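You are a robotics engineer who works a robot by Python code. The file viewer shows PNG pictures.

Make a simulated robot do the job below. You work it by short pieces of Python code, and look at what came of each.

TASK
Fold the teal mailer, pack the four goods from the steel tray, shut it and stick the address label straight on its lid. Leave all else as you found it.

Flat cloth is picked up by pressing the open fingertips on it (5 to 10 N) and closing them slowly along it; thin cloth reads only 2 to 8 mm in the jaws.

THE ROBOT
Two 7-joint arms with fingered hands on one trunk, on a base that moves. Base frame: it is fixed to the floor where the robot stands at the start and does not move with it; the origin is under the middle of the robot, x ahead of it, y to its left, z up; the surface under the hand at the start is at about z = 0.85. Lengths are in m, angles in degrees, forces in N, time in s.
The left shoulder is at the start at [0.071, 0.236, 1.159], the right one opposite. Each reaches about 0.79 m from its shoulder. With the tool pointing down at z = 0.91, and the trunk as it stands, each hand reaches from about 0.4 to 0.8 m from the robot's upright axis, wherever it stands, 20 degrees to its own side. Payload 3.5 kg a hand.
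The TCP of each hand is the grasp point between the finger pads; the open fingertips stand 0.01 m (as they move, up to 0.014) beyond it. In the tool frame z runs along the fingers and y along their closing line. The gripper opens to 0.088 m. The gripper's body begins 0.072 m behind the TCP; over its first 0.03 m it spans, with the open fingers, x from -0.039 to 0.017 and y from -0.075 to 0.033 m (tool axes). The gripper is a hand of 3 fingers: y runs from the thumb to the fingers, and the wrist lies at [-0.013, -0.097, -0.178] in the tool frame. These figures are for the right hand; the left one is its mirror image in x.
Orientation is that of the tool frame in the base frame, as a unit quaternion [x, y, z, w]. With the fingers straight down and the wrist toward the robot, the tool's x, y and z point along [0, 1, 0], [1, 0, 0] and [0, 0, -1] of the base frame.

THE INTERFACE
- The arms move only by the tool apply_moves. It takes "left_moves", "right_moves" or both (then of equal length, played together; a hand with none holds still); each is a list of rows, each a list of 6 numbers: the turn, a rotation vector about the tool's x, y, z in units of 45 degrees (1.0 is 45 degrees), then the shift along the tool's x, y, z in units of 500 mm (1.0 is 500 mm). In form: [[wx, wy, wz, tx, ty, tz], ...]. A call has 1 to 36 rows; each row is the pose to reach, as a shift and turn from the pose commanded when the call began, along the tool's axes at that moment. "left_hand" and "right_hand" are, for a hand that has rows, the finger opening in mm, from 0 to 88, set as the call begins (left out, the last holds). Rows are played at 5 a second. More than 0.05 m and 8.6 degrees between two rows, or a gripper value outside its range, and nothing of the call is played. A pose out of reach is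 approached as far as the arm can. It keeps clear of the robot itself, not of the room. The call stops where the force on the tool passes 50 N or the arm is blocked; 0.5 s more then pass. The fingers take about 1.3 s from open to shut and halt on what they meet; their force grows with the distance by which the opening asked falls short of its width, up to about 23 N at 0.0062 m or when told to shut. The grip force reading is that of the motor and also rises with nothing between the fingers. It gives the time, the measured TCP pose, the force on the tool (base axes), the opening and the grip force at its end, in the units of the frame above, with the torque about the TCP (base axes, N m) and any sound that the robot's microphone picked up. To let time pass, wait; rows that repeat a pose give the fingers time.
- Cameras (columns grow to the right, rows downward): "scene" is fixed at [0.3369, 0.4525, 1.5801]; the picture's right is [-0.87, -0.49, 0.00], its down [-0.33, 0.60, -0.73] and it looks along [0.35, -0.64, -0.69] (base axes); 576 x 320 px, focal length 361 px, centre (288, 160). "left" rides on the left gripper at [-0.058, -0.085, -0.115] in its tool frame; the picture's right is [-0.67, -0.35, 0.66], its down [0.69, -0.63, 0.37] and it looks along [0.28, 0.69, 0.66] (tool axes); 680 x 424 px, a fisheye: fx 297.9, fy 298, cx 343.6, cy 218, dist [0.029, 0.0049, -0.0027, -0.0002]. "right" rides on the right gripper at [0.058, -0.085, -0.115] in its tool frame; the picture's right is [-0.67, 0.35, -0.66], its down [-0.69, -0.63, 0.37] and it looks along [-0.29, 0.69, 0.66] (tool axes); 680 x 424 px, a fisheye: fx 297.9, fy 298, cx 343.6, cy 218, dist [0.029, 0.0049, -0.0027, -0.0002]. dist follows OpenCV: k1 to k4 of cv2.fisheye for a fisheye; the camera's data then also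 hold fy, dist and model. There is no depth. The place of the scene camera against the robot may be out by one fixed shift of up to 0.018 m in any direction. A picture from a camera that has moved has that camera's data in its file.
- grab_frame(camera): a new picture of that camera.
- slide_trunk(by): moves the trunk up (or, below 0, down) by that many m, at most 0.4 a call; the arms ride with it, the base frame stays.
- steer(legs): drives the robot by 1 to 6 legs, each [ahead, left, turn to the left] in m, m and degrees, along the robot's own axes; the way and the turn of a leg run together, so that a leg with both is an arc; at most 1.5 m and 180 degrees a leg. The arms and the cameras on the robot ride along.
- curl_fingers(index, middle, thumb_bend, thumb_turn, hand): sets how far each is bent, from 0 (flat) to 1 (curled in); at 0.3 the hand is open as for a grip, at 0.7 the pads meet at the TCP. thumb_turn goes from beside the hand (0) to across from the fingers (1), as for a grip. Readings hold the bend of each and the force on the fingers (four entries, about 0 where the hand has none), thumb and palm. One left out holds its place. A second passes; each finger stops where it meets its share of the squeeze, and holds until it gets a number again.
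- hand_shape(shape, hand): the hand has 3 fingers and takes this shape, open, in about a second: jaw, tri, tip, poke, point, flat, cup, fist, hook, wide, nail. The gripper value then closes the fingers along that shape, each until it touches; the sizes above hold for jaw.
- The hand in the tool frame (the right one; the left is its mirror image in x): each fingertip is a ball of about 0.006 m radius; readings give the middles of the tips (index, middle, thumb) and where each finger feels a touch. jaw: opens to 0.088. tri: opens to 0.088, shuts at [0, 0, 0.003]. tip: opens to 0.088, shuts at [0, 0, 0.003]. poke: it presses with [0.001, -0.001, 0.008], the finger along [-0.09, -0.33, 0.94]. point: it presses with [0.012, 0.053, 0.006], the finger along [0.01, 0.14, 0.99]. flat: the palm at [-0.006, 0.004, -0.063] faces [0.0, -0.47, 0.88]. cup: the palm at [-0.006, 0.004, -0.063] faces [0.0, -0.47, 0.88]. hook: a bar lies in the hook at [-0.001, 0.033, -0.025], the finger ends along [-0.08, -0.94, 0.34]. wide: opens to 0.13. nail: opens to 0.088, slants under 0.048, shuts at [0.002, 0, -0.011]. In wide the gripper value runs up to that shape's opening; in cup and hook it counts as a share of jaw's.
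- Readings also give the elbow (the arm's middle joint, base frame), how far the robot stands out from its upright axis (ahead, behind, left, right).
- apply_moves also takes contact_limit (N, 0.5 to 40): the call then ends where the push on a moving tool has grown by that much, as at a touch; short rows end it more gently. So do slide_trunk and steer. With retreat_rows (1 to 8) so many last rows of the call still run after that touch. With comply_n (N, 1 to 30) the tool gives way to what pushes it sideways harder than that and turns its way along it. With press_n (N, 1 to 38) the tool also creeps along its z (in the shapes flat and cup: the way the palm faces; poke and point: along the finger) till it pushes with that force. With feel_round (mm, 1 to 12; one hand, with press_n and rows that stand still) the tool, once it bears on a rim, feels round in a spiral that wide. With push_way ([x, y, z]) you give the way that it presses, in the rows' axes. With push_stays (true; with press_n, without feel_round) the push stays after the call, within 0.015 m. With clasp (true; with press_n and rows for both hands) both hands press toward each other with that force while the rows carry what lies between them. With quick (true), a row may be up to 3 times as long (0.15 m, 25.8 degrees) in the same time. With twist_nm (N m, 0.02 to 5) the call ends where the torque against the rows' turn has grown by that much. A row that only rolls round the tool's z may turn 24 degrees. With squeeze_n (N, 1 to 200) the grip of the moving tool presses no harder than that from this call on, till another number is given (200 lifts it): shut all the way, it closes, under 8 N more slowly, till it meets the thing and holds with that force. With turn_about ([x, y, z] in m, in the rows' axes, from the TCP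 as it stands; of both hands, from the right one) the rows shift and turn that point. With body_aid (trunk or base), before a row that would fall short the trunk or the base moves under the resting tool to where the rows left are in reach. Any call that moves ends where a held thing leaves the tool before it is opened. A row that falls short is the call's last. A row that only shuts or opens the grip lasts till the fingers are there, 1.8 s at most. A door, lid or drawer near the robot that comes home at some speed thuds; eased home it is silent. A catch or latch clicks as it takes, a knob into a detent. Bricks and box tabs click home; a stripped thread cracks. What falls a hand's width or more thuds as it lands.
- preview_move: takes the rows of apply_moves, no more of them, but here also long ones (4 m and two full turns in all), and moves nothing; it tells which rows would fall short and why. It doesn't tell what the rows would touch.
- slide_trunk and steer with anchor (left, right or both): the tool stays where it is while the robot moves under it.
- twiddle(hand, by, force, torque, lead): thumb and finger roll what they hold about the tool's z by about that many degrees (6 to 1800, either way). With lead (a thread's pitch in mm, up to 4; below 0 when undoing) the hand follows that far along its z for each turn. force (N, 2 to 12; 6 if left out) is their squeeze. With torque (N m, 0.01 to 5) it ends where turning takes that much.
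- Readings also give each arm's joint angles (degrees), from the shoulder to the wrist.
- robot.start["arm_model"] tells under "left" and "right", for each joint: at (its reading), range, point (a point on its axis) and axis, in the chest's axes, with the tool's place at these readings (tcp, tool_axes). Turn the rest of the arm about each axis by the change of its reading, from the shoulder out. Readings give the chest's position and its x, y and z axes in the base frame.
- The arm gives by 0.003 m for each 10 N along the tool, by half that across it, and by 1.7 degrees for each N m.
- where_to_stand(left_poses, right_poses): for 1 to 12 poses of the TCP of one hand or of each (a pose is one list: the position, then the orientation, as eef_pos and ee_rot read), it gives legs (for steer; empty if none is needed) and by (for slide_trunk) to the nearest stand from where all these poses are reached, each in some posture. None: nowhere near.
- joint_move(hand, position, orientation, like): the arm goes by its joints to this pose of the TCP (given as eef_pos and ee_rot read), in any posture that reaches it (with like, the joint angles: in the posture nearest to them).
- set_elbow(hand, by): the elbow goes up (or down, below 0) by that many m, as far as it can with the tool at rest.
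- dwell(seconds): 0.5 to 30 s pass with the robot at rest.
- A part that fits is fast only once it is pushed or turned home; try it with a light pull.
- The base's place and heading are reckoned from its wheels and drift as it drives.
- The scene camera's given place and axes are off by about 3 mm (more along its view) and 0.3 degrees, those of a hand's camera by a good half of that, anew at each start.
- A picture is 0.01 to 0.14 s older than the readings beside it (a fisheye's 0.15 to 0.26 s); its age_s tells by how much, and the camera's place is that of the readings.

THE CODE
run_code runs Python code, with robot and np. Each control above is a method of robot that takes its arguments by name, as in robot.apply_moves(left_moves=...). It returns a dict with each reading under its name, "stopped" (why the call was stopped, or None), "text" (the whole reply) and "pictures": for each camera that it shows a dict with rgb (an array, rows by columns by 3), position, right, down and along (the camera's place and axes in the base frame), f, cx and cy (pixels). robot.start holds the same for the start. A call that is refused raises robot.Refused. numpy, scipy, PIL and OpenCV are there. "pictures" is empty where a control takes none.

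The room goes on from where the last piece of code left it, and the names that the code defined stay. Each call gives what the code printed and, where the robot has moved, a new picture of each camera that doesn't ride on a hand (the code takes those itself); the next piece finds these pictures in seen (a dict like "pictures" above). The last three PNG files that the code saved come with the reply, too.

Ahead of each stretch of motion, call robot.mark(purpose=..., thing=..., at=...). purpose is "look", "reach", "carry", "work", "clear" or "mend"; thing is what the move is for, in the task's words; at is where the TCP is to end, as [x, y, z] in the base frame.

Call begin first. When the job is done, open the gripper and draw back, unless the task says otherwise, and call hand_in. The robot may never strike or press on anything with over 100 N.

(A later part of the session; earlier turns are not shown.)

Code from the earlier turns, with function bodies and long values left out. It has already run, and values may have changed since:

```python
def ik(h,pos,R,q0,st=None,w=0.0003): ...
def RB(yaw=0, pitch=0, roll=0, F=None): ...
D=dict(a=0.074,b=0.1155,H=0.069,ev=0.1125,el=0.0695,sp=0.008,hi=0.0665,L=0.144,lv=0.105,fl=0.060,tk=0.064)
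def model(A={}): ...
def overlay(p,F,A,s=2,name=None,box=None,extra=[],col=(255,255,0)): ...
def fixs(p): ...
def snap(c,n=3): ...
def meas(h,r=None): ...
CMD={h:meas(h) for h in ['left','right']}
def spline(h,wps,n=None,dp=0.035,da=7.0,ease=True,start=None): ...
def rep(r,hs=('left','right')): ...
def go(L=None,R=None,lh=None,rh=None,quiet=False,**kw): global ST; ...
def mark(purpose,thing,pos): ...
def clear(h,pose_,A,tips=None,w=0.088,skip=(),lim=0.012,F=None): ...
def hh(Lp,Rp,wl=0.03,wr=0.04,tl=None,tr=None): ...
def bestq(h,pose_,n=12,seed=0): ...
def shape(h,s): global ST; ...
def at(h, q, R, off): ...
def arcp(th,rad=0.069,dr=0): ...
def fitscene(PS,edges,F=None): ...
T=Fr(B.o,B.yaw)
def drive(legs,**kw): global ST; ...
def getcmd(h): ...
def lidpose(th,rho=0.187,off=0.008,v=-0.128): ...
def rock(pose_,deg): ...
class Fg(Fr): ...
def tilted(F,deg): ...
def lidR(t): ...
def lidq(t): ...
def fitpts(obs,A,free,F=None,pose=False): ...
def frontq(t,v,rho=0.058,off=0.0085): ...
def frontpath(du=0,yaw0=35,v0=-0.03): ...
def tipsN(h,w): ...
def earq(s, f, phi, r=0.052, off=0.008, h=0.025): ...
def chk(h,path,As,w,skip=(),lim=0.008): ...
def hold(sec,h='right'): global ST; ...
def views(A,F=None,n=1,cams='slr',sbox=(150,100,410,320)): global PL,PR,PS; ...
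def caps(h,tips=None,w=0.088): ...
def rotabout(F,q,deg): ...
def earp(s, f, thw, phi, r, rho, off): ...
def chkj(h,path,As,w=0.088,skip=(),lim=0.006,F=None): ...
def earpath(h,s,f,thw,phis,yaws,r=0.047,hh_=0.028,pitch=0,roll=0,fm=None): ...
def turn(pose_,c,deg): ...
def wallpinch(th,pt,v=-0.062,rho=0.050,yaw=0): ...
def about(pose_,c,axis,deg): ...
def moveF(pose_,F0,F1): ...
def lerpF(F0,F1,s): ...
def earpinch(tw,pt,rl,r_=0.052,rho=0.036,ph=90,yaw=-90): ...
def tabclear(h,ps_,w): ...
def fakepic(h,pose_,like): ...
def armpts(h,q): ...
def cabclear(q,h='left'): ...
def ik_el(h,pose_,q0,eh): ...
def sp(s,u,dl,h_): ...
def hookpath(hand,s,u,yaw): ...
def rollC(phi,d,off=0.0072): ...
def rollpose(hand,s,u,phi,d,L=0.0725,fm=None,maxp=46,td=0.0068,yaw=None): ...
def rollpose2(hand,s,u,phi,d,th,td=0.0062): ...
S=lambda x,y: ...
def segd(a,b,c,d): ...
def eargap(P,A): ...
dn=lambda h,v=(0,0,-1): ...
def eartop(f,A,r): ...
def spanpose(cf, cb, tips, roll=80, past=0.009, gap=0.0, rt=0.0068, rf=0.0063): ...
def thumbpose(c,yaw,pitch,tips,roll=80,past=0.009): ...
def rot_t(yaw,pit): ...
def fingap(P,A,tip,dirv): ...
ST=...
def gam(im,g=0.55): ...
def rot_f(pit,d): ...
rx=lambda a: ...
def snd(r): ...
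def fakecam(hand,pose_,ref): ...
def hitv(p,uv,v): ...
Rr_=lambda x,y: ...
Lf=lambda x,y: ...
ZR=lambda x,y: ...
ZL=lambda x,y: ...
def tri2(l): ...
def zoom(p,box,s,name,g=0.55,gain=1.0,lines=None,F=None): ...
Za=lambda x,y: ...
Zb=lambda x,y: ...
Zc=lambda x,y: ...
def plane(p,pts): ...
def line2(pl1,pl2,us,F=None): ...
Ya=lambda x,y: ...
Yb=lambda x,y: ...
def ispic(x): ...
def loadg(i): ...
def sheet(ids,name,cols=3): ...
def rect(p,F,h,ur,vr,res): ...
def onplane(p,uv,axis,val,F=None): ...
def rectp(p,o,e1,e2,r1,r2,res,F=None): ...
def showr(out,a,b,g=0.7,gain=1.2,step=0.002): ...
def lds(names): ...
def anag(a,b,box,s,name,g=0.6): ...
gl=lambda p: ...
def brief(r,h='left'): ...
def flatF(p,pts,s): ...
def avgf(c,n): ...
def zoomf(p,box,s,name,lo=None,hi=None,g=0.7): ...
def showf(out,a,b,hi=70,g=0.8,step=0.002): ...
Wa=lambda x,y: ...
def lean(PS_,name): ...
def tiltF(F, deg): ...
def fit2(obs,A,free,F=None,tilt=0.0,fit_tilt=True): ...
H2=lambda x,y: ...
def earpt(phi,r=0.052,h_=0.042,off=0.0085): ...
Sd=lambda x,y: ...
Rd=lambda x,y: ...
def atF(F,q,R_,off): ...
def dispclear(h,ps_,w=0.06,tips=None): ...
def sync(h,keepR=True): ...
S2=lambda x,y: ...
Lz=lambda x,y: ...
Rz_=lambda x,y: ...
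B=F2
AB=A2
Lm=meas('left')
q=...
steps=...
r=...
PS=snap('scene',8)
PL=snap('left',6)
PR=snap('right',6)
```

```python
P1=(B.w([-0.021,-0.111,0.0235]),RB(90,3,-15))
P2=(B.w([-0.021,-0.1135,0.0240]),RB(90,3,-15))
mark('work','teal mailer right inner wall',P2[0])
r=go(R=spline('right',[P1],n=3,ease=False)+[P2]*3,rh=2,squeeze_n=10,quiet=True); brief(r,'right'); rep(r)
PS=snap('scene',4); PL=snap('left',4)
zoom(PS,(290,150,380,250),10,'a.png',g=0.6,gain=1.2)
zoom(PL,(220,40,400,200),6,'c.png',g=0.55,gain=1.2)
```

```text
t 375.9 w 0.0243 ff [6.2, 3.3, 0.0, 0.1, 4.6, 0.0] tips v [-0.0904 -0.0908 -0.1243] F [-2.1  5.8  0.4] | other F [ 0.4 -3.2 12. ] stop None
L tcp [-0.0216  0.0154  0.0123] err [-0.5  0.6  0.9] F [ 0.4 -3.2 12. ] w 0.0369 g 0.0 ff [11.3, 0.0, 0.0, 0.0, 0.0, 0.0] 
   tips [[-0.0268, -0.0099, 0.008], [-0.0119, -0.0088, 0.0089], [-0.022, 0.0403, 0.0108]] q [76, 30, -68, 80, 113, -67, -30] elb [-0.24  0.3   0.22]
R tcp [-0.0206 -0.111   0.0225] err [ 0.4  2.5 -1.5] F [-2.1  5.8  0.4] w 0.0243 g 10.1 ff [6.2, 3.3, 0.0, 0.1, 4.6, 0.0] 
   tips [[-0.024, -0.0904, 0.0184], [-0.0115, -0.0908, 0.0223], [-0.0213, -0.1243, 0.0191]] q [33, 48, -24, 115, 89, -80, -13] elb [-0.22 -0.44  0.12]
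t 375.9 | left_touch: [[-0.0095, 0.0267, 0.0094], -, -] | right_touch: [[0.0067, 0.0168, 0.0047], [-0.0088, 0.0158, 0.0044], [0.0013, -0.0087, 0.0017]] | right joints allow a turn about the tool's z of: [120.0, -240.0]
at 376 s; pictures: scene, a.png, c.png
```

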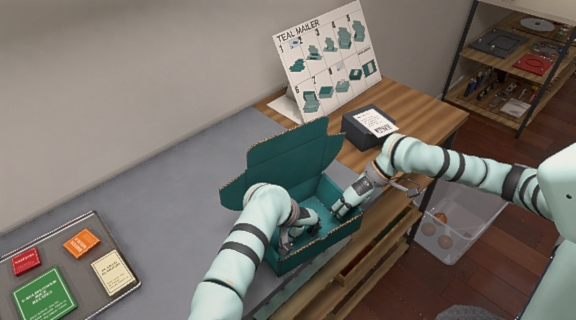

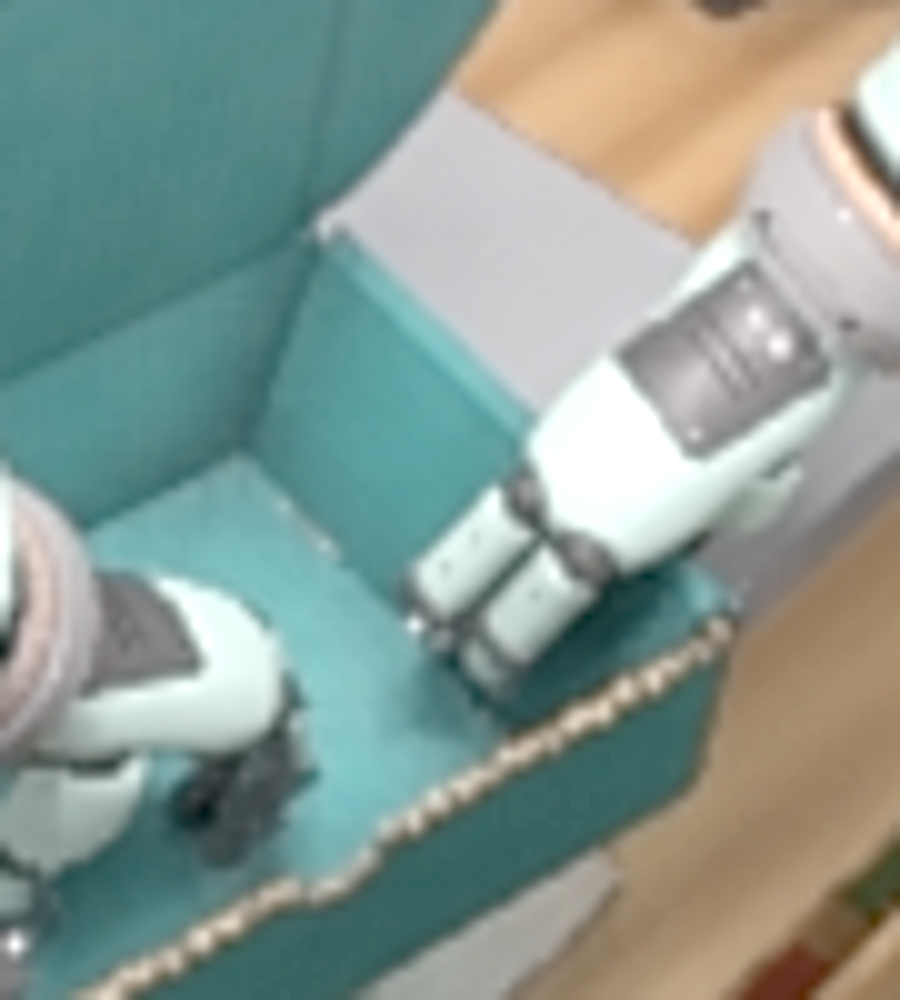

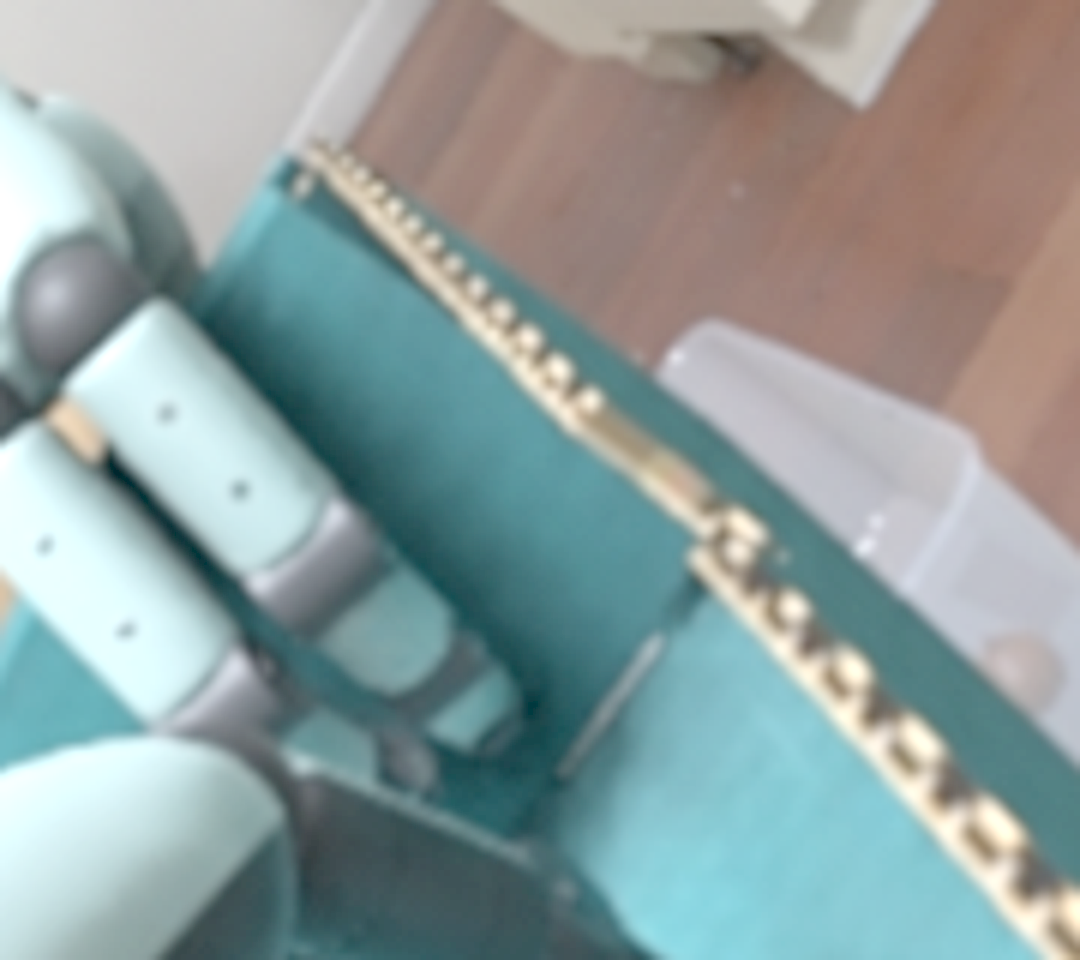

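```python
P3=(B.w([-0.021,-0.1120,0.0245]),RB(90,9,-15))
print(dispclear('right',P3,0.02))
r=go(R=spline('right',[P3],n=3,ease=False)+[P3]*4,rh=0,squeeze_n=16,quiet=True); brief(r,'right'); rep(r)
PS=snap('scene',4); PL=snap('left',4)
zoom(PS,(290,150,380,250),10,'a.png',g=0.6,gain=1.2)
zoom(PL,(220,40,400,200),6,'c.png',g=0.55,gain=1.2)
```

```text
(np.float64(0.149), 'wrist')
t 378.2 w 0.0169 ff [6.0, 3.2, 0.1, 0.1, 9.6, 0.1] tips v [-0.099  -0.0971 -0.1199] F [-0.7 -0.2 -2.5] | other F [-0.6 -0.8 13.2] stop None
L tcp [-0.0217  0.015   0.0125] err [-0.6  0.2  1.1] F [-0.6 -0.8 13.2] w 0.0358 g 0.0 ff [13.6, 0.0, 0.0, 0.0, 0.1, 0.1] 
   tips [[-0.0255, -0.0061, 0.0078], [-0.012, -0.0092, 0.009], [-0.0221, 0.0399, 0.0111]] q [76, 30, -68, 80, 113, -67, -30] elb [-0.24  0.3   0.22]
R tcp [-0.0206 -0.1115  0.0246] err [0.4 0.5 0.1] F [-0.7 -0.2 -2.5] w 0.0169 g 16.1 ff [6.0, 3.2, 0.1, 0.1, 9.6, 0.1] 
   tips [[-0.025, -0.099, 0.0233], [-0.0097, -0.0971, 0.0271], [-0.0208, -0.1199, 0.022]] q [29, 47, -20, 114, 91, -74, -19] elb [-0.24 -0.44  0.11]
t 378.2 | left_touch: [[-0.0085, 0.023, 0.0095], -, -] | right_touch: [[0.0049, 0.0092, 0.002], [-0.0098, 0.0085, 0.0023], [0.0031, -0.005, 0.0004]] | right joints allow a turn about the tool's z of: [110.0, -230.0]
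at 378 s; pictures: scene, a.png, c.png
```

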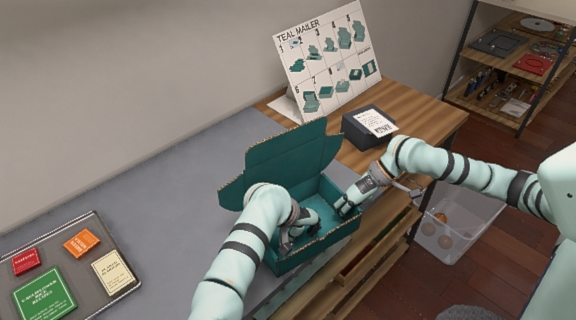

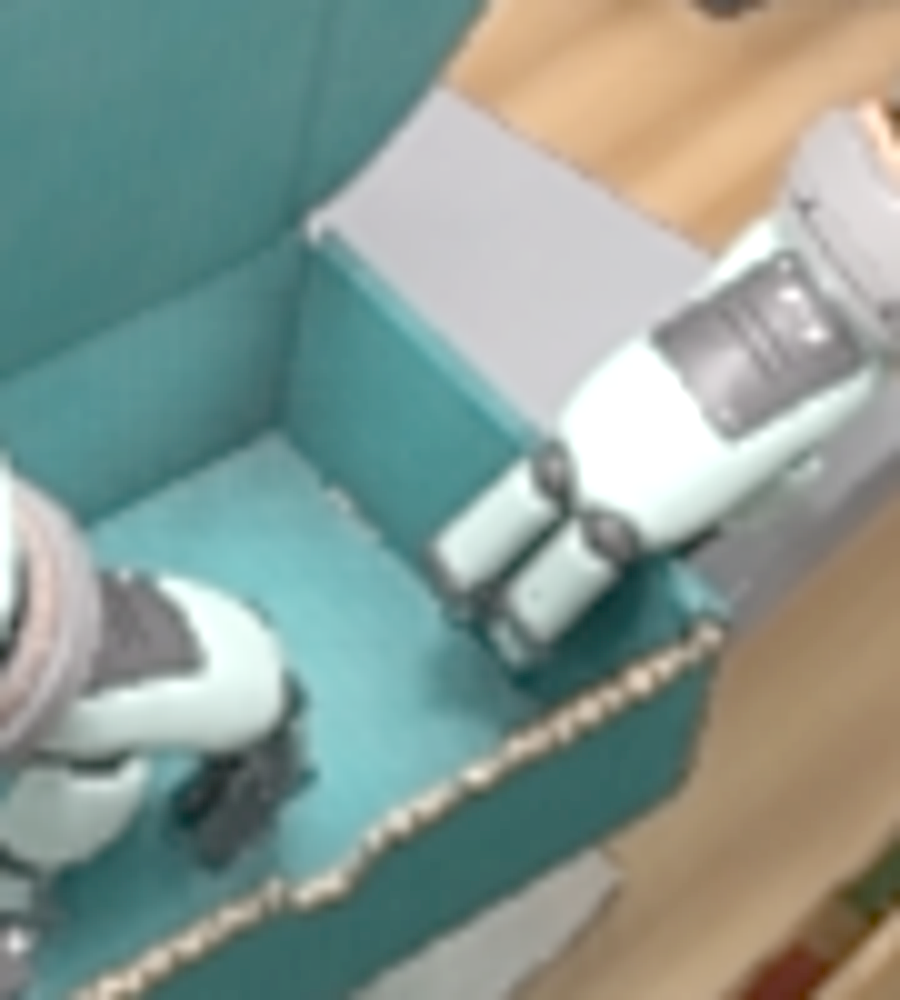

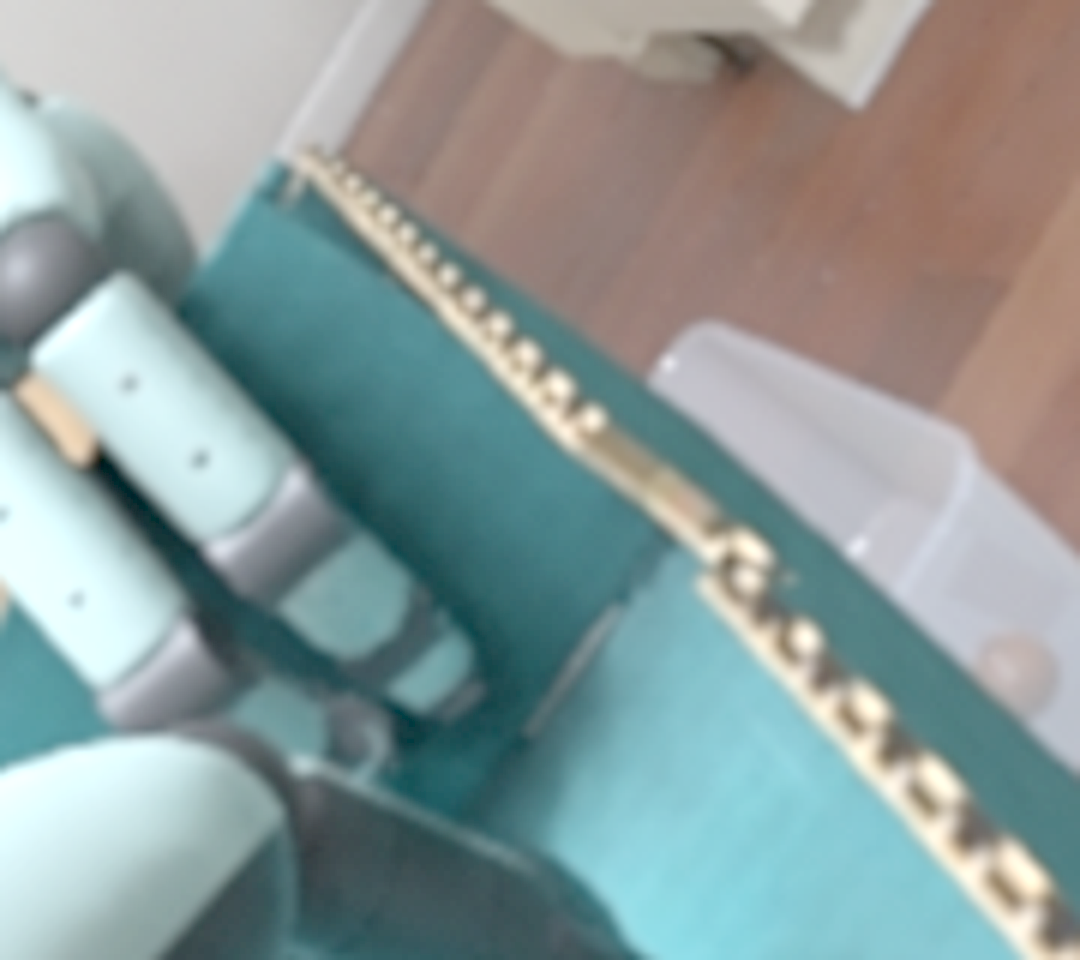

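```python
print(ST['right_fingertips'],ST['right_bend'])
PL=avgf('left',8); PS=avgf('scene',8); PS=fixs(PS); PR=avgf('right',4)
showf(*rectp(PS,(0,0,0.001),(0,-1,0),(1,0,0),(0.05,0.14),(-0.09,0.09),0.0002),hi=150,step=0.01).save('a.png')
showf(*rectp(PL,(0,0,0.001),(0,-1,0),(1,0,0),(0.05,0.14),(-0.09,0.09),0.0002),hi=110,step=0.01).save('c.png')
PR=snap('right',3); overlay(PR,B,AB,2,'b.png')
```

```text
[[0.0051, 0.0121, 0.002], [-0.0106, 0.0146, 0.0026], [0.0005, -0.0087, 0.0012]] [0.65, 0.64, 0.64, 1.0]
at 378 s; pictures: a.png, c.png, b.png
```

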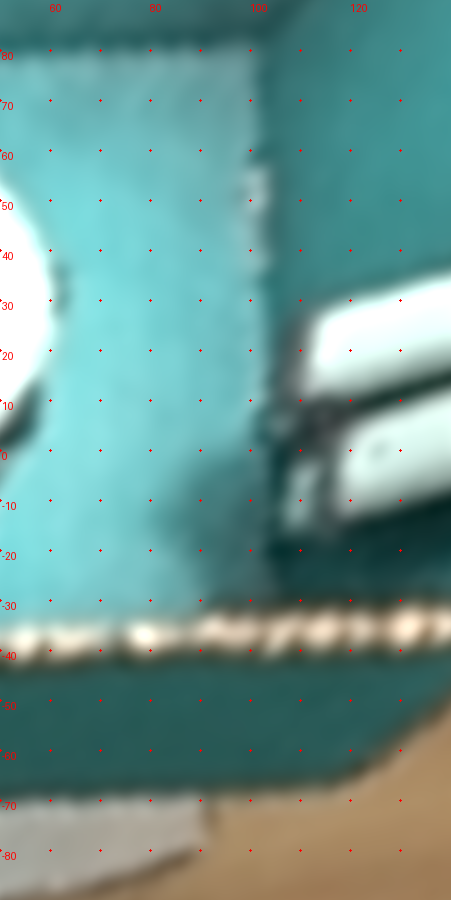

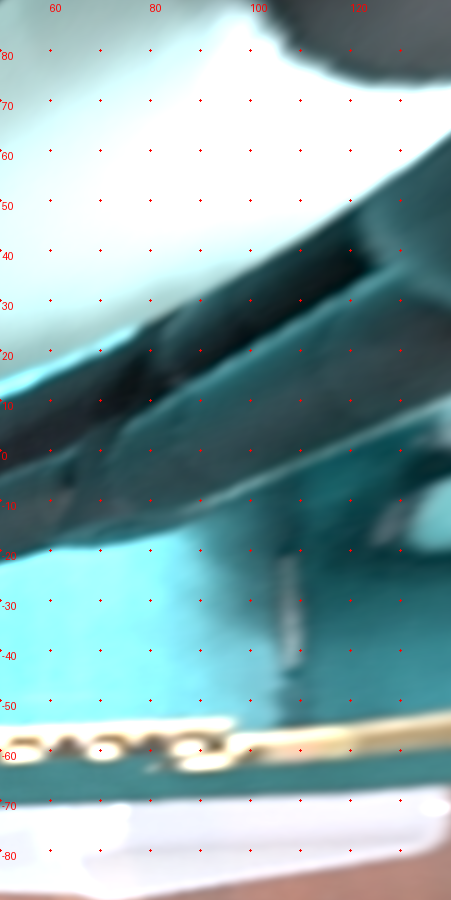

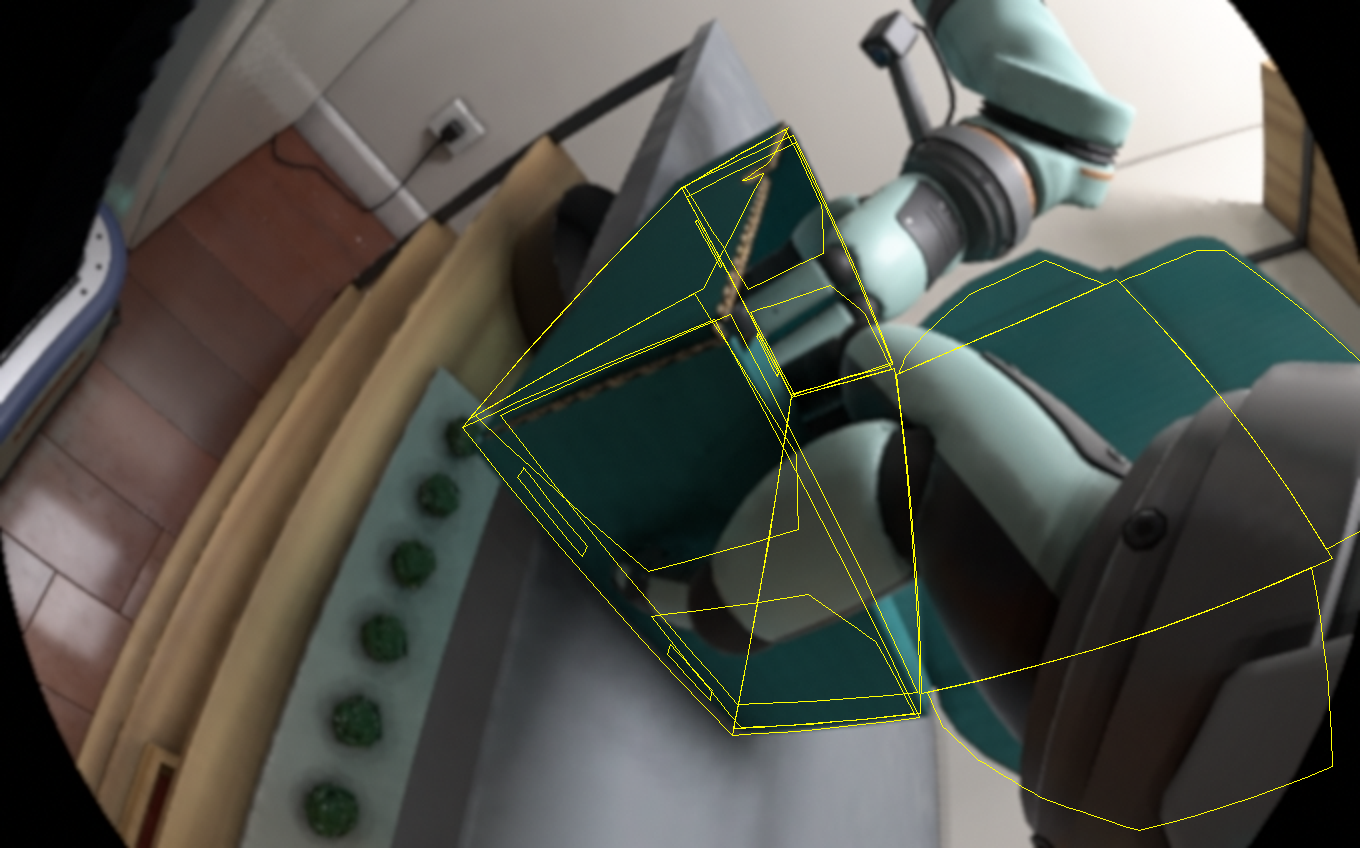

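```python
P4=(B.w([-0.021,-0.1130,0.0240]),RB(90,11,-15))
r=go(R=[P4]*6,rh=0,squeeze_n=200,quiet=True); brief(r,'right'); rep(r); print(ST['right_fingertips'],ST['right_bend'])
PL=avgf('left',8); PS=avgf('scene',8); PS=fixs(PS)
showf(*rectp(PS,(0,0,0.001),(0,-1,0),(1,0,0),(0.05,0.14),(-0.09,0.09),0.0002),hi=150,step=0.01).save('a.png')
PL=snap('left',4); zoom(PL,(220,40,400,200),6,'c.png',g=0.55,gain=1.2)
```

```text
t 380.0 w 0.0103 ff [10.5, 5.9, 0.0, 0.0, 17.6, 0.0] tips v [-0.1036 -0.1016 -0.1203] F [-1.2 -1.3 -0.6] | other F [ 1.   2.5 10.8] stop None
L tcp [-0.0219  0.0164  0.0125] err [-0.8  1.7  1.1] F [ 1.   2.5 10.8] w 0.0365 g 0.1 ff [11.4, 0.0, 0.0, 0.0, 0.0, 0.1] 
   tips [[-0.0267, -0.006, 0.0077], [-0.0122, -0.0077, 0.009], [-0.0224, 0.0414, 0.0111]] q [76, 30, -68, 79, 113, -68, -30] elb [-0.24  0.3   0.22]
R tcp [-0.0204 -0.1132  0.0248] err [ 0.6 -0.2  0.8] F [-1.2 -1.3 -0.6] w 0.0103 g 23.5 ff [10.5, 5.9, 0.0, 0.0, 17.6, 0.0] 
   tips [[-0.0242, -0.1036, 0.024], [-0.0113, -0.1016, 0.0273], [-0.0212, -0.1203, 0.0216]] q [27, 46, -19, 114, 92, -73, -22] elb [-0.24 -0.45  0.11]
t 380.0 | left_touch: [[-0.0084, 0.0239, 0.0087], -, -] | right_touch: [[0.0033, 0.0058, 0.0021], [-0.008, 0.0065, 0.0005], [0.001, -0.0036, 0.0025]] | right joints allow a turn about the tool's z of: [110.0, -220.0]
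[[0.0043, 0.0093, 0.0016], [-0.0089, 0.0118, 0.0022], [0.0012, -0.0076, 0.0015]] [0.69, 0.67, 0.66, 1.0]
at 380 s; pictures: scene, a.png, c.png
```

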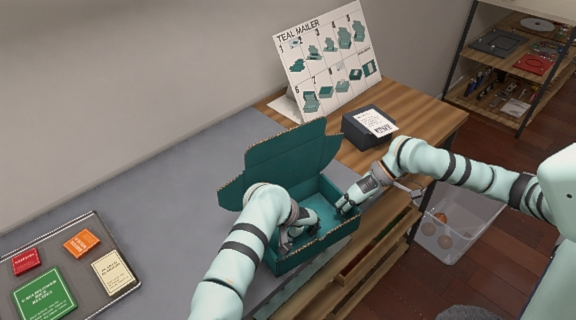

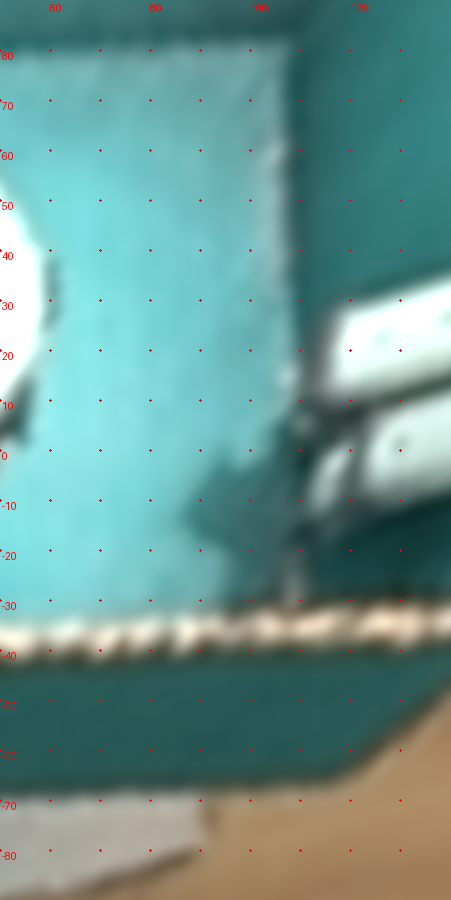

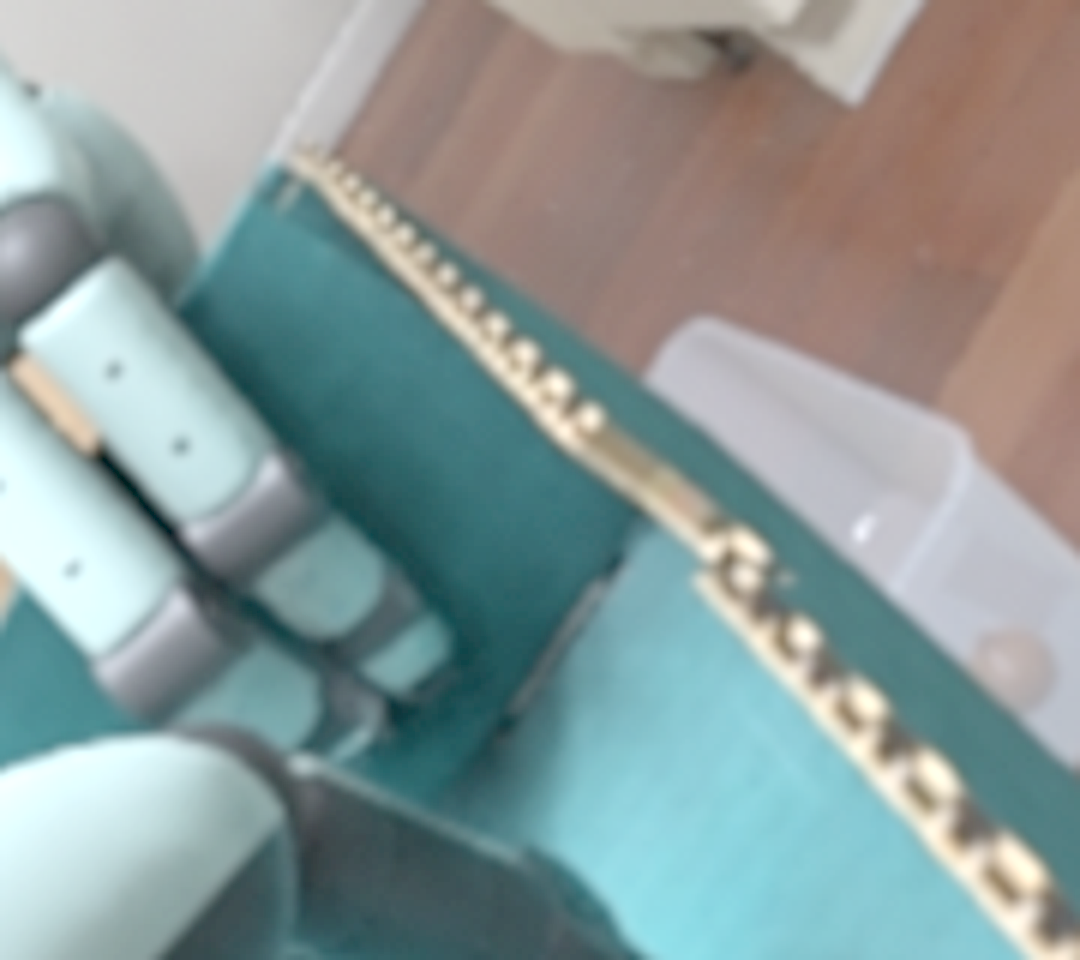

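```python
PS=snap('scene',8); PR=snap('right',4); PL=snap('left',4)
zoom(PS,(210,110,410,290),6,'a.png',g=0.6,gain=1.1)
zoom(PR,(190,40,530,400),3.5,'b.png',g=0.5,gain=1.15)
```

```text
at 380 s; pictures: a.png, b.png
```

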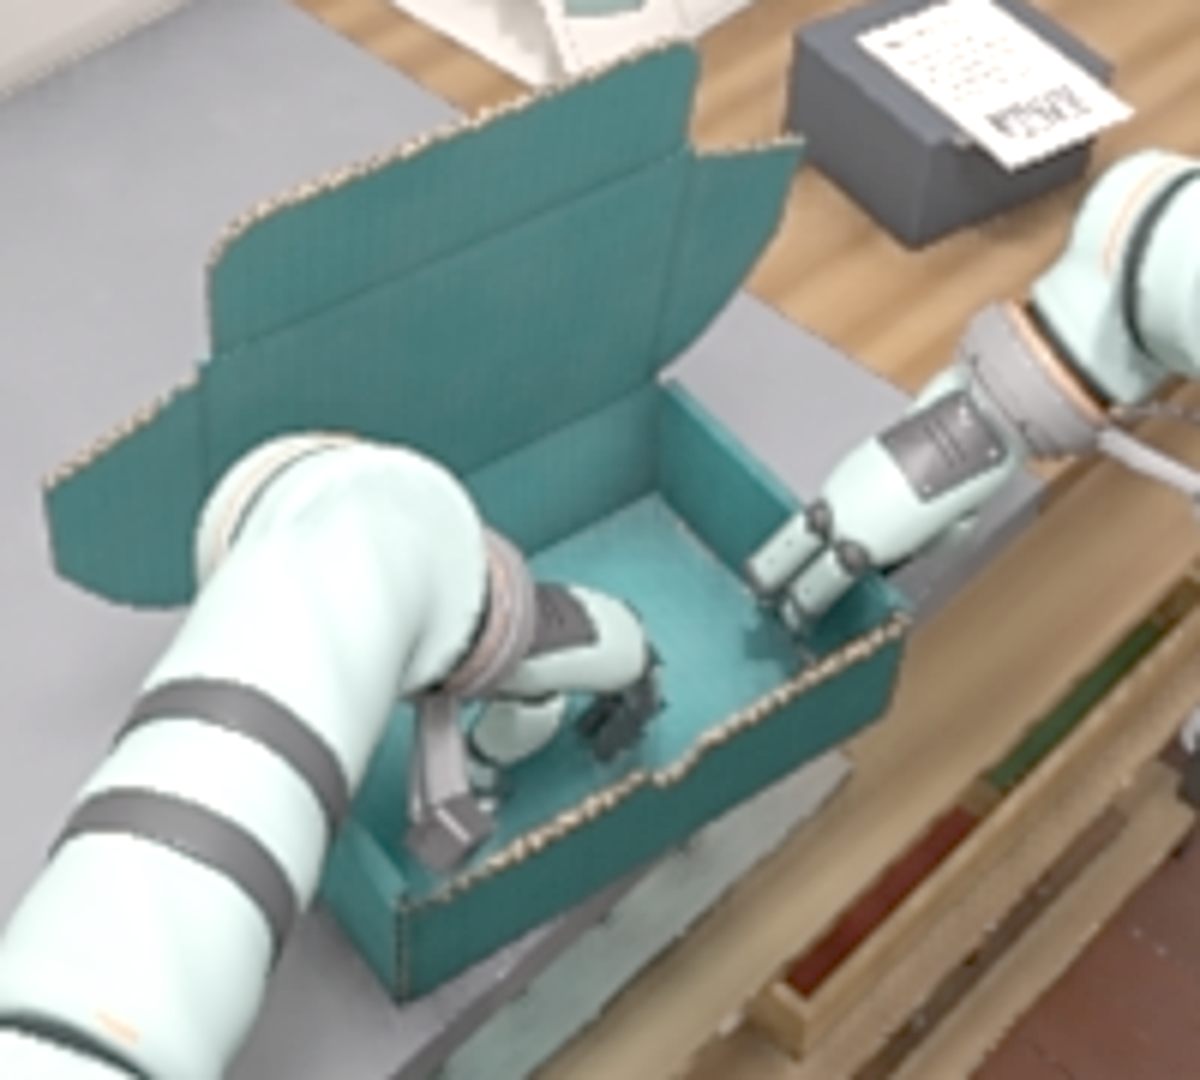

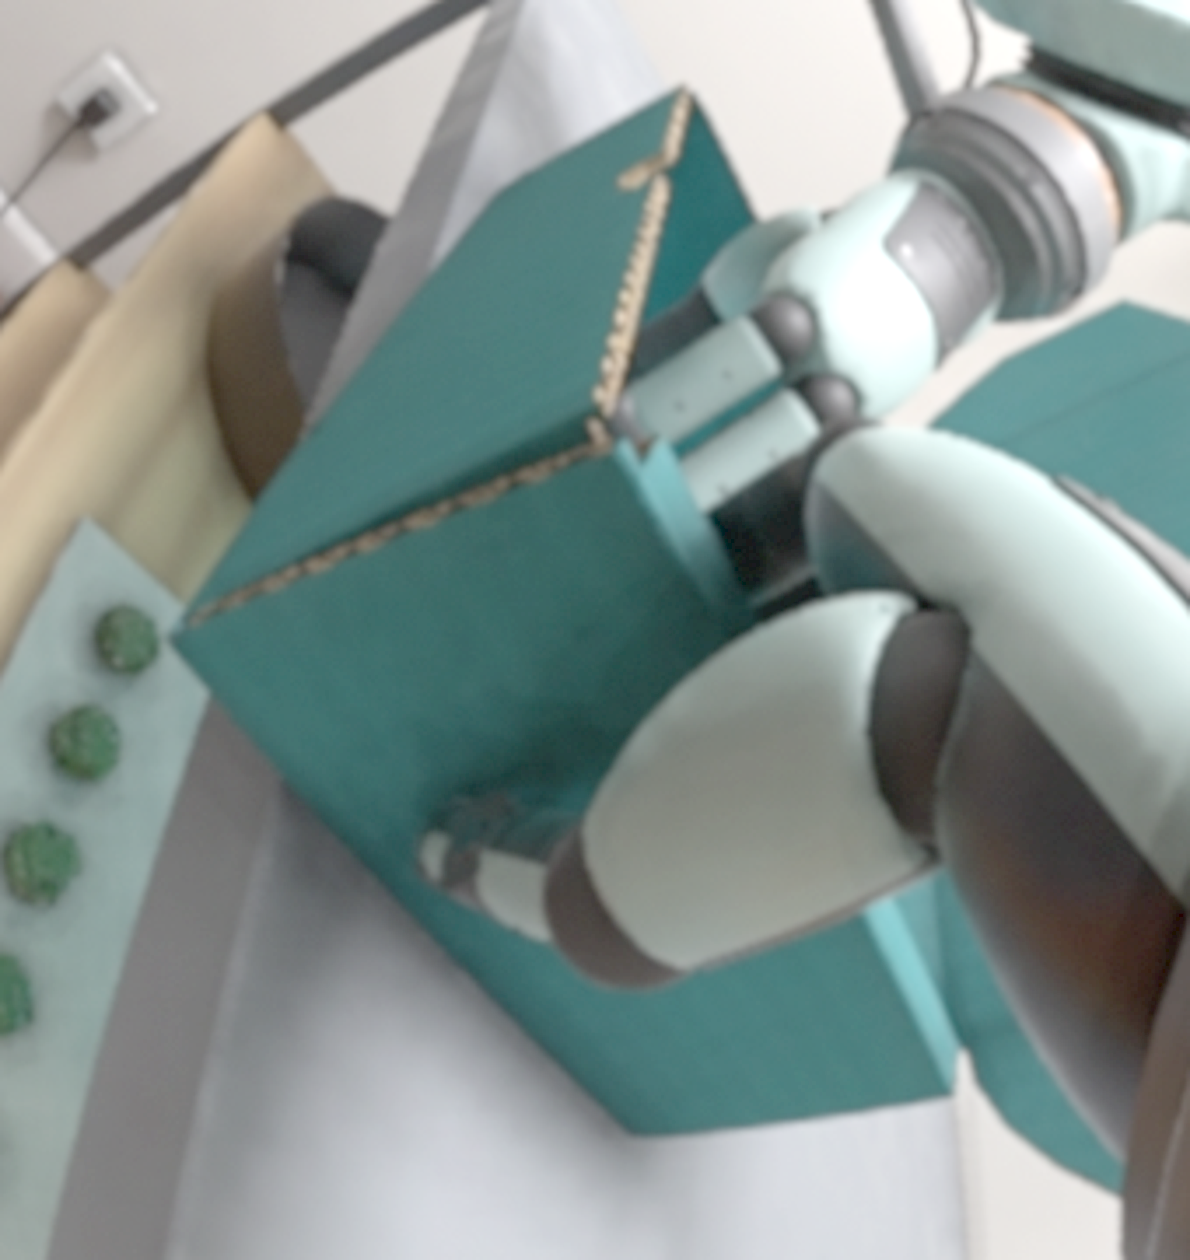

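```python
Rz_=lambda x,y:(190+x/3.5,40+y/3.5)
obs=[(PS,'base',3,*S2(402,1004)),(PS,'front',5,*S2(402,908)),(PS,'front',1,*S2(910,618)),(PS,'base',0,*S2(884,715)),(PS,'back',1,*S2(662,378)),(PS,'flR',5,*S2(803,141)),(PS,'flL',5,*S2(46,484)),
 (PR,'base',0,*Rz_(172,637)),(PR,'base',1,*Rz_(634,1136)),(PR,'sR',2,*Rz_(953,1094)),(PR,'sR',1,*Rz_(612,450)),(PR,'front',5,*Rz_(686,88)),(PR,'base',3,*Rz_(500,192))]
A2,F2,_=fit2(obs,AB,['front','back','lid','sR'],fit_tilt=False)
print(T.l(F2.o),F2.yaw-T.yaw)
Bold=B; B=F2; AB=A2
print('right cmd in new B',B.l(CMD['right'][0]),'left idx',B.l(meas('left')[0]+meas('left')[1]@np.array(ST['left_fingertips'][0])))
piv=B.l(meas('left')[0]+meas('left')[1]@np.array(ST['left_fingertips'][0])); piv[2]=0
B1=rotabout(B,piv,-(B.yaw-T.yaw)); print(T.l(B1.o),B1.yaw-T.yaw)
c0=B.l(CMD['right'][0]); dy=Bold.yaw-B.yaw
pR=[]; n=9
q=np.array(ST['right_joint angles'],float)
for k in range(1,n+1):
    s=k/n; s=3*s*s-2*s**3; F_=rotabout(B,piv,-(B.yaw-T.yaw)*s)
    pR.append((F_.w(c0+np.array([0,0,-0.0015*s])),RB(90+dy*(1-s),11-7*s,-15-10*s,F=F_)))
    q,e,a_=ik('right',*pR[-1],q,ST)
    if k%3==0: print(np.round(q),e,dispclear('right',pR[-1],0.01),hh(meas('left'),pR[-1],0.036,0.01))
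Bs=B; B=B1; print(clear('left',meas('left'),AB,w=0.036,lim=0.012,skip=('base',)),clear('right',pR[-1],AB,w=0.01,lim=0.012,skip=('base','feR','beR','iR'))); B=Bs
print('palm T',T.l(pR[-1][0]+pR[-1][1]@np.array([-0.006,0.004,-0.063])))
```

```text
{'front': 87.3, 'back': 85.2, 'lid': 11.4, 'sR': 90.0, 'du': 2.3, 'dv': 1.7, 'dyaw': 2.1, 'tilt': 0.0} res [1. 1. 4. 0. 1. 1. 0. 2. 0. 0. 1. 0. 0. 0. 1. 0. 1. 0. 0. 0. 2. 0. 3. 1.
 3. 0. 0.]
[-0.12562959 -0.03638649  0.        ] -10.978827381906942
right cmd in new B [-0.02753686 -0.11374372  0.024     ] left idx [-0.029278   -0.00664202  0.00767765]
[-0.12635868 -0.03068904  0.        ] 0.0
[ 28.  46. -20. 112.  92. -74. -26.] 4.936819824176247e-06 (np.float64(0.142), 'wrist') (48, 'f0a', 'f0a')
[ 30.  46. -21. 110.  93. -75. -34.] 6.3324134278941214e-06 (np.float64(0.139), 'wrist') (46, 'f0a', 'f0a')
[ 31.  46. -21. 110.  93. -76. -38.] 1.4684755754895198e-06 (np.float64(0.138), 'wrist') (45, 'f1a', 'f1a')
{'lid/wrist': 8, 'tuck/wrist': 9, 'flL/wrist': 8} {'front/f0a': 8, 'sR/f0tip': 7, 'sR/f1tip': 6, 'sR/tha': 10, 'sR/thb': 10, 'sR/thtip': 3, 'sR/palm': 9}
palm T [-0.17508265 -0.1446023   0.08226686]
at 380 s; pictures: none, as the robot has not moved
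```

```python
c0=B.l(CMD['right'][0]); dy=Bold.yaw-B.yaw
P5=(B.w([c0[0],-0.1135,0.0135]),RB(90+dy,1,-15))
mark('work','teal mailer right inner wall: press the tabs into their slots',P5[0])
r=go(R=spline('right',[P5],n=6,ease=False)+[P5]*2,quiet=True); brief(r,'right'); rep(r)
PS=snap('scene',4); PL=snap('left',4); PR=snap('right',4)
zoom(PL,(220,40,400,200),6,'c.png',g=0.55,gain=1.2); zoom(PR,(220,120,490,390),4.5,'b.png',g=0.5,gain=1.2)
```

```text
t 381.7 w 0.0102 ff [12.5, 6.6, 0.0, 0.1, 21.9, 0.0] tips v [-0.1051 -0.1041 -0.1213] F [ 1.1 -3.3 13.4] | other F [ 2.6  4.5 13.6] stop None
SOUND ['heard: click, click']
EXTRA ['heard: click, click']
L tcp [-0.024   0.0162  0.0123] err [-1.1  2.3  0.9] F [ 2.6  4.5 13.6] w 0.037 g 0.1 ff [13.6, 0.0, 0.0, 0.0, 0.0, 0.1] 
   tips [[-0.0292, -0.0074, 0.0073], [-0.0151, -0.0083, 0.0088], [-0.0235, 0.0411, 0.0109]] q [76, 30, -68, 79, 113, -67, -31] elb [-0.23  0.31  0.22]
R tcp [-0.029  -0.1136  0.0212] err [-1.4 -0.1  7.7] F [ 1.1 -3.3 13.4] w 0.0102 g 23.0 ff [12.5, 6.6, 0.0, 0.1, 21.9, 0.0] 
   tips [[-0.0299, -0.1051, 0.0182], [-0.02, -0.1041, 0.0228], [-0.0294, -0.1213, 0.0202]] q [33, 47, -25, 114, 88, -81, -12] elb [-0.24 -0.43  0.12]
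t 381.7 | left_touch: [[-0.0084, 0.0249, 0.0088], -, -] | right_touch: [[0.0033, 0.0062, 0.0025], [-0.0099, 0.0064, 0.001], [0.0, -0.0047, 0.0009]] | right joints allow a turn about the tool's z of: [120.0, -240.0] | heard: click, click
at 382 s; pictures: scene, c.png, b.png
```

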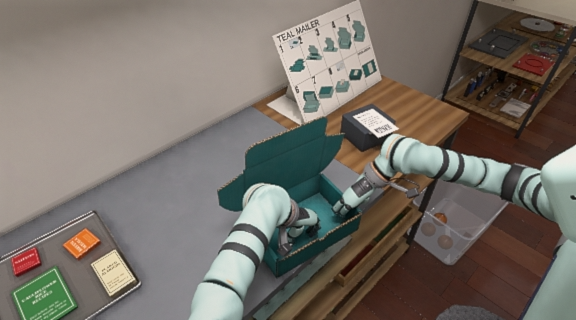

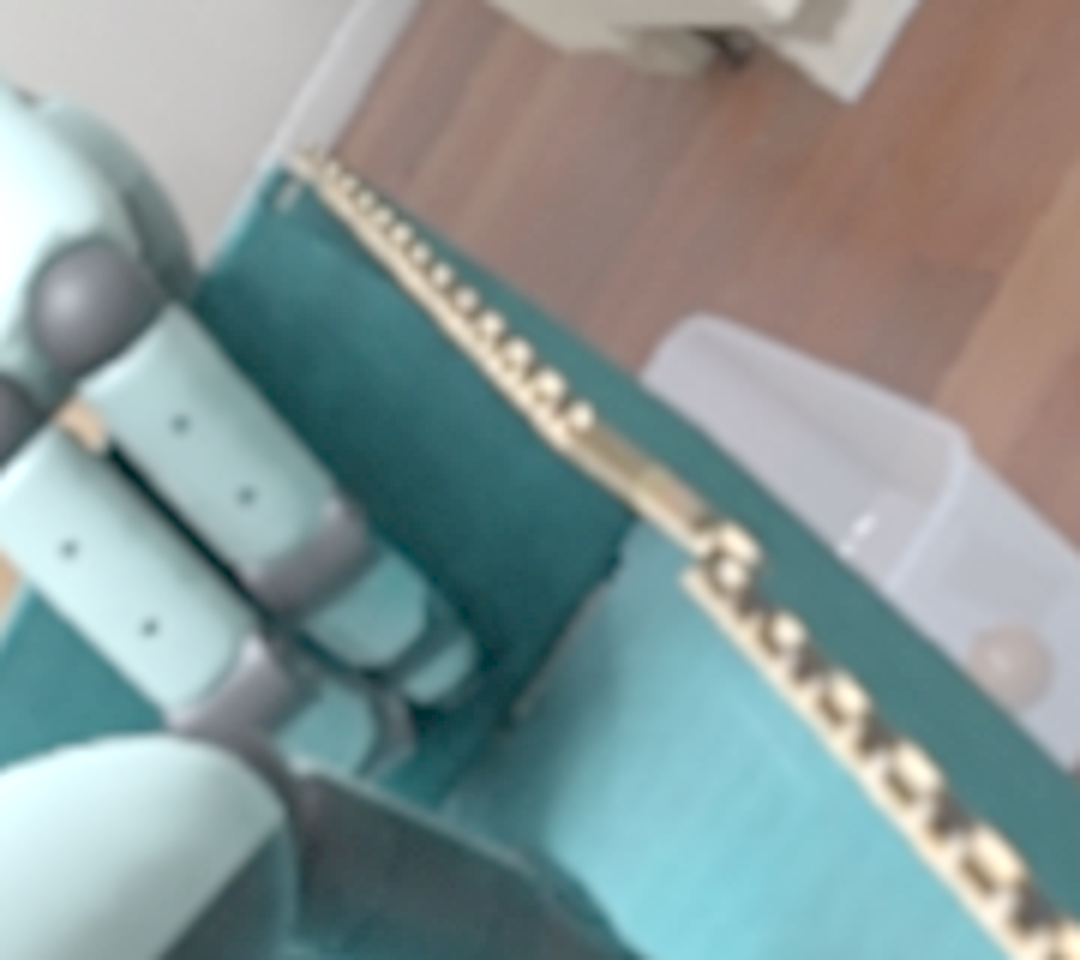

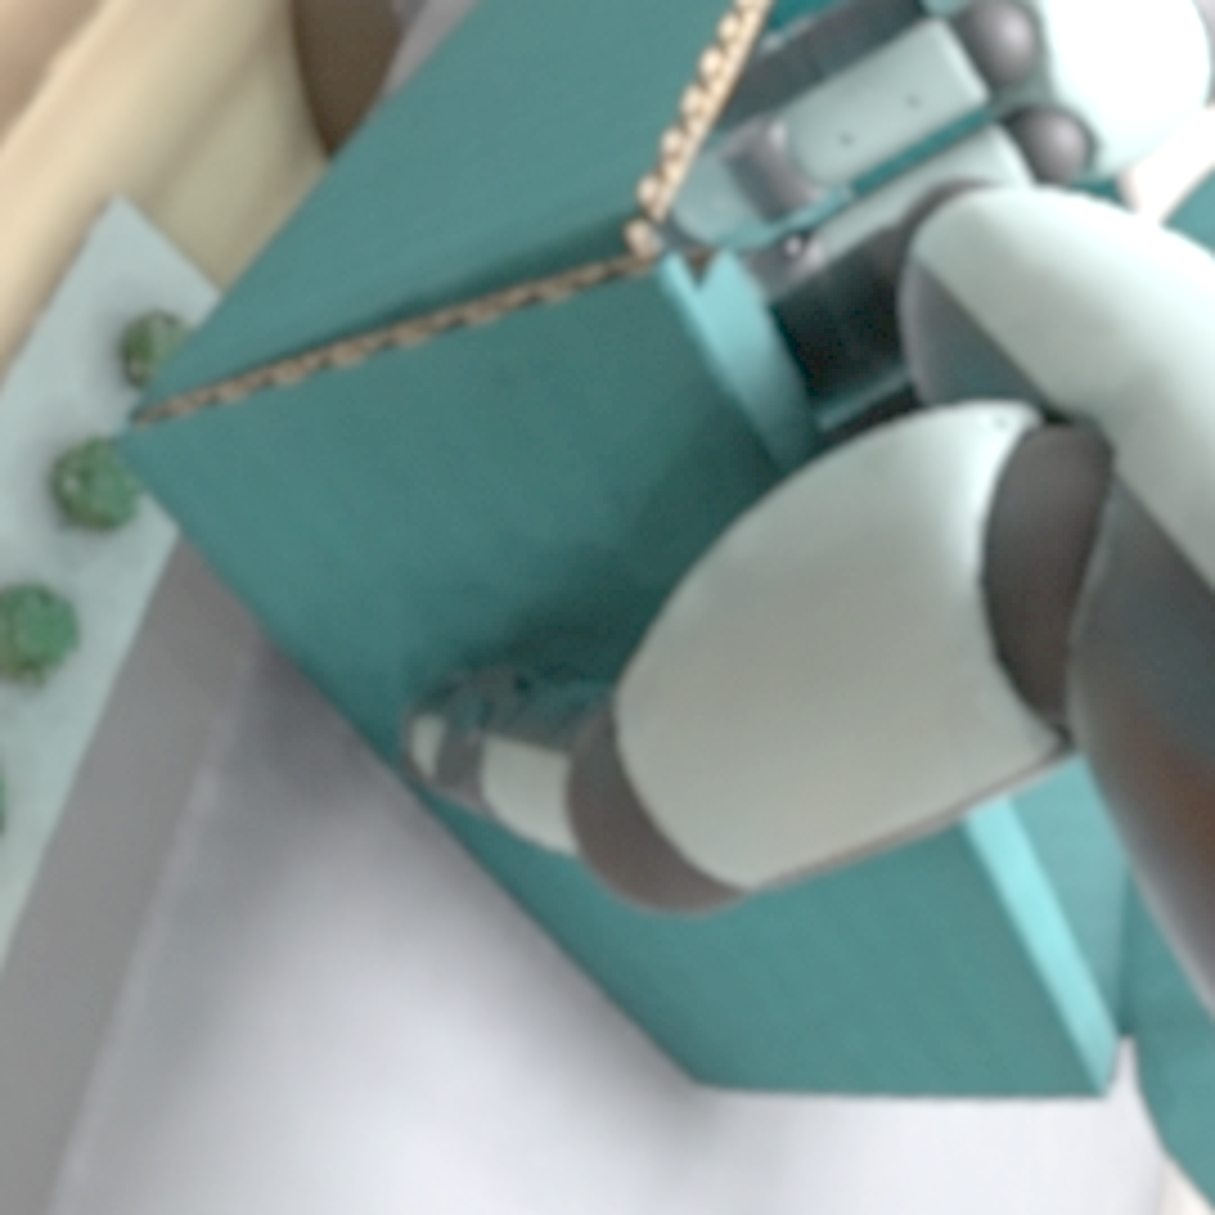

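```python
AB.update(iR=180,cR=90,sR=90)
PS=snap('scene',12)
zoom(PS,(0,200,160,320),8,'a.png',g=0.9)
M0=model({})
for k in ['lid','flL','flR','tuck','back','front']: print(k,(np.array(M0[k])*1000).round(1).tolist())
print(D)
print(robot.start['stands out'])
showf(*rectp(PS,(0,0,0.018),(0,-1,0),(1,0,0),(-0.60,-0.26),(-0.03,0.31),0.0003,F=T),hi=255,g=0.9,step=0.02).save('b.png')
print(T.l(PS['position']))
```

```text
lid [[143.5, -105.0, 0.0], [287.5, -105.0, 0.0], [287.5, 105.0, 0.0], [143.5, 105.0, 0.0]]
flL [[145.5, 105.0, 0.0], [150.5, 119.0, 0.0], [161.5, 133.0, 0.0], [179.5, 149.0, 0.0], [205.5, 165.0, 0.0], [260.5, 165.0, 0.0], [279.5, 105.0, 0.0]]
flR [[145.5, -105.0, 0.0], [150.5, -119.0, 0.0], [161.5, -133.0, 0.0], [179.5, -149.0, 0.0], [205.5, -165.0, 0.0], [260.5, -165.0, 0.0], [279.5, -105.0, 0.0]]
tuck [[287.5, -101.0, 0.0], [339.5, -99.0, 0.0], [351.5, -87.0, 0.0], [351.5, 87.0, 0.0], [339.5, 99.0, 0.0], [287.5, 101.0, 0.0]]
back [[74.0, -112.5, 0.0], [143.0, -112.5, 0.0], [143.0, 112.5, 0.0], [74.0, 112.5, 0.0]]
front [[-74.0, -112.5, 0.0], [-143.0, -112.5, 0.0], [-143.0, -11.0, 0.0], [-133.0, 0.0, 0.0], [-143.0, 11.0, 0.0], [-143.0, 112.5, 0.0], [-74.0, 112.5, 0.0]]
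{'a': 0.074, 'b': 0.1155, 'H': 0.069, 'ev': 0.1125, 'el': 0.0695, 'sp': 0.008, 'hi': 0.0665, 'L': 0.144, 'lv': 0.105, 'fl': 0.06, 'tk': 0.064}
[0.621, 0.23, 0.318, 0.607]
[-0.47668724  0.35182183  0.72839767]
at 382 s; pictures: a.png, b.png
```

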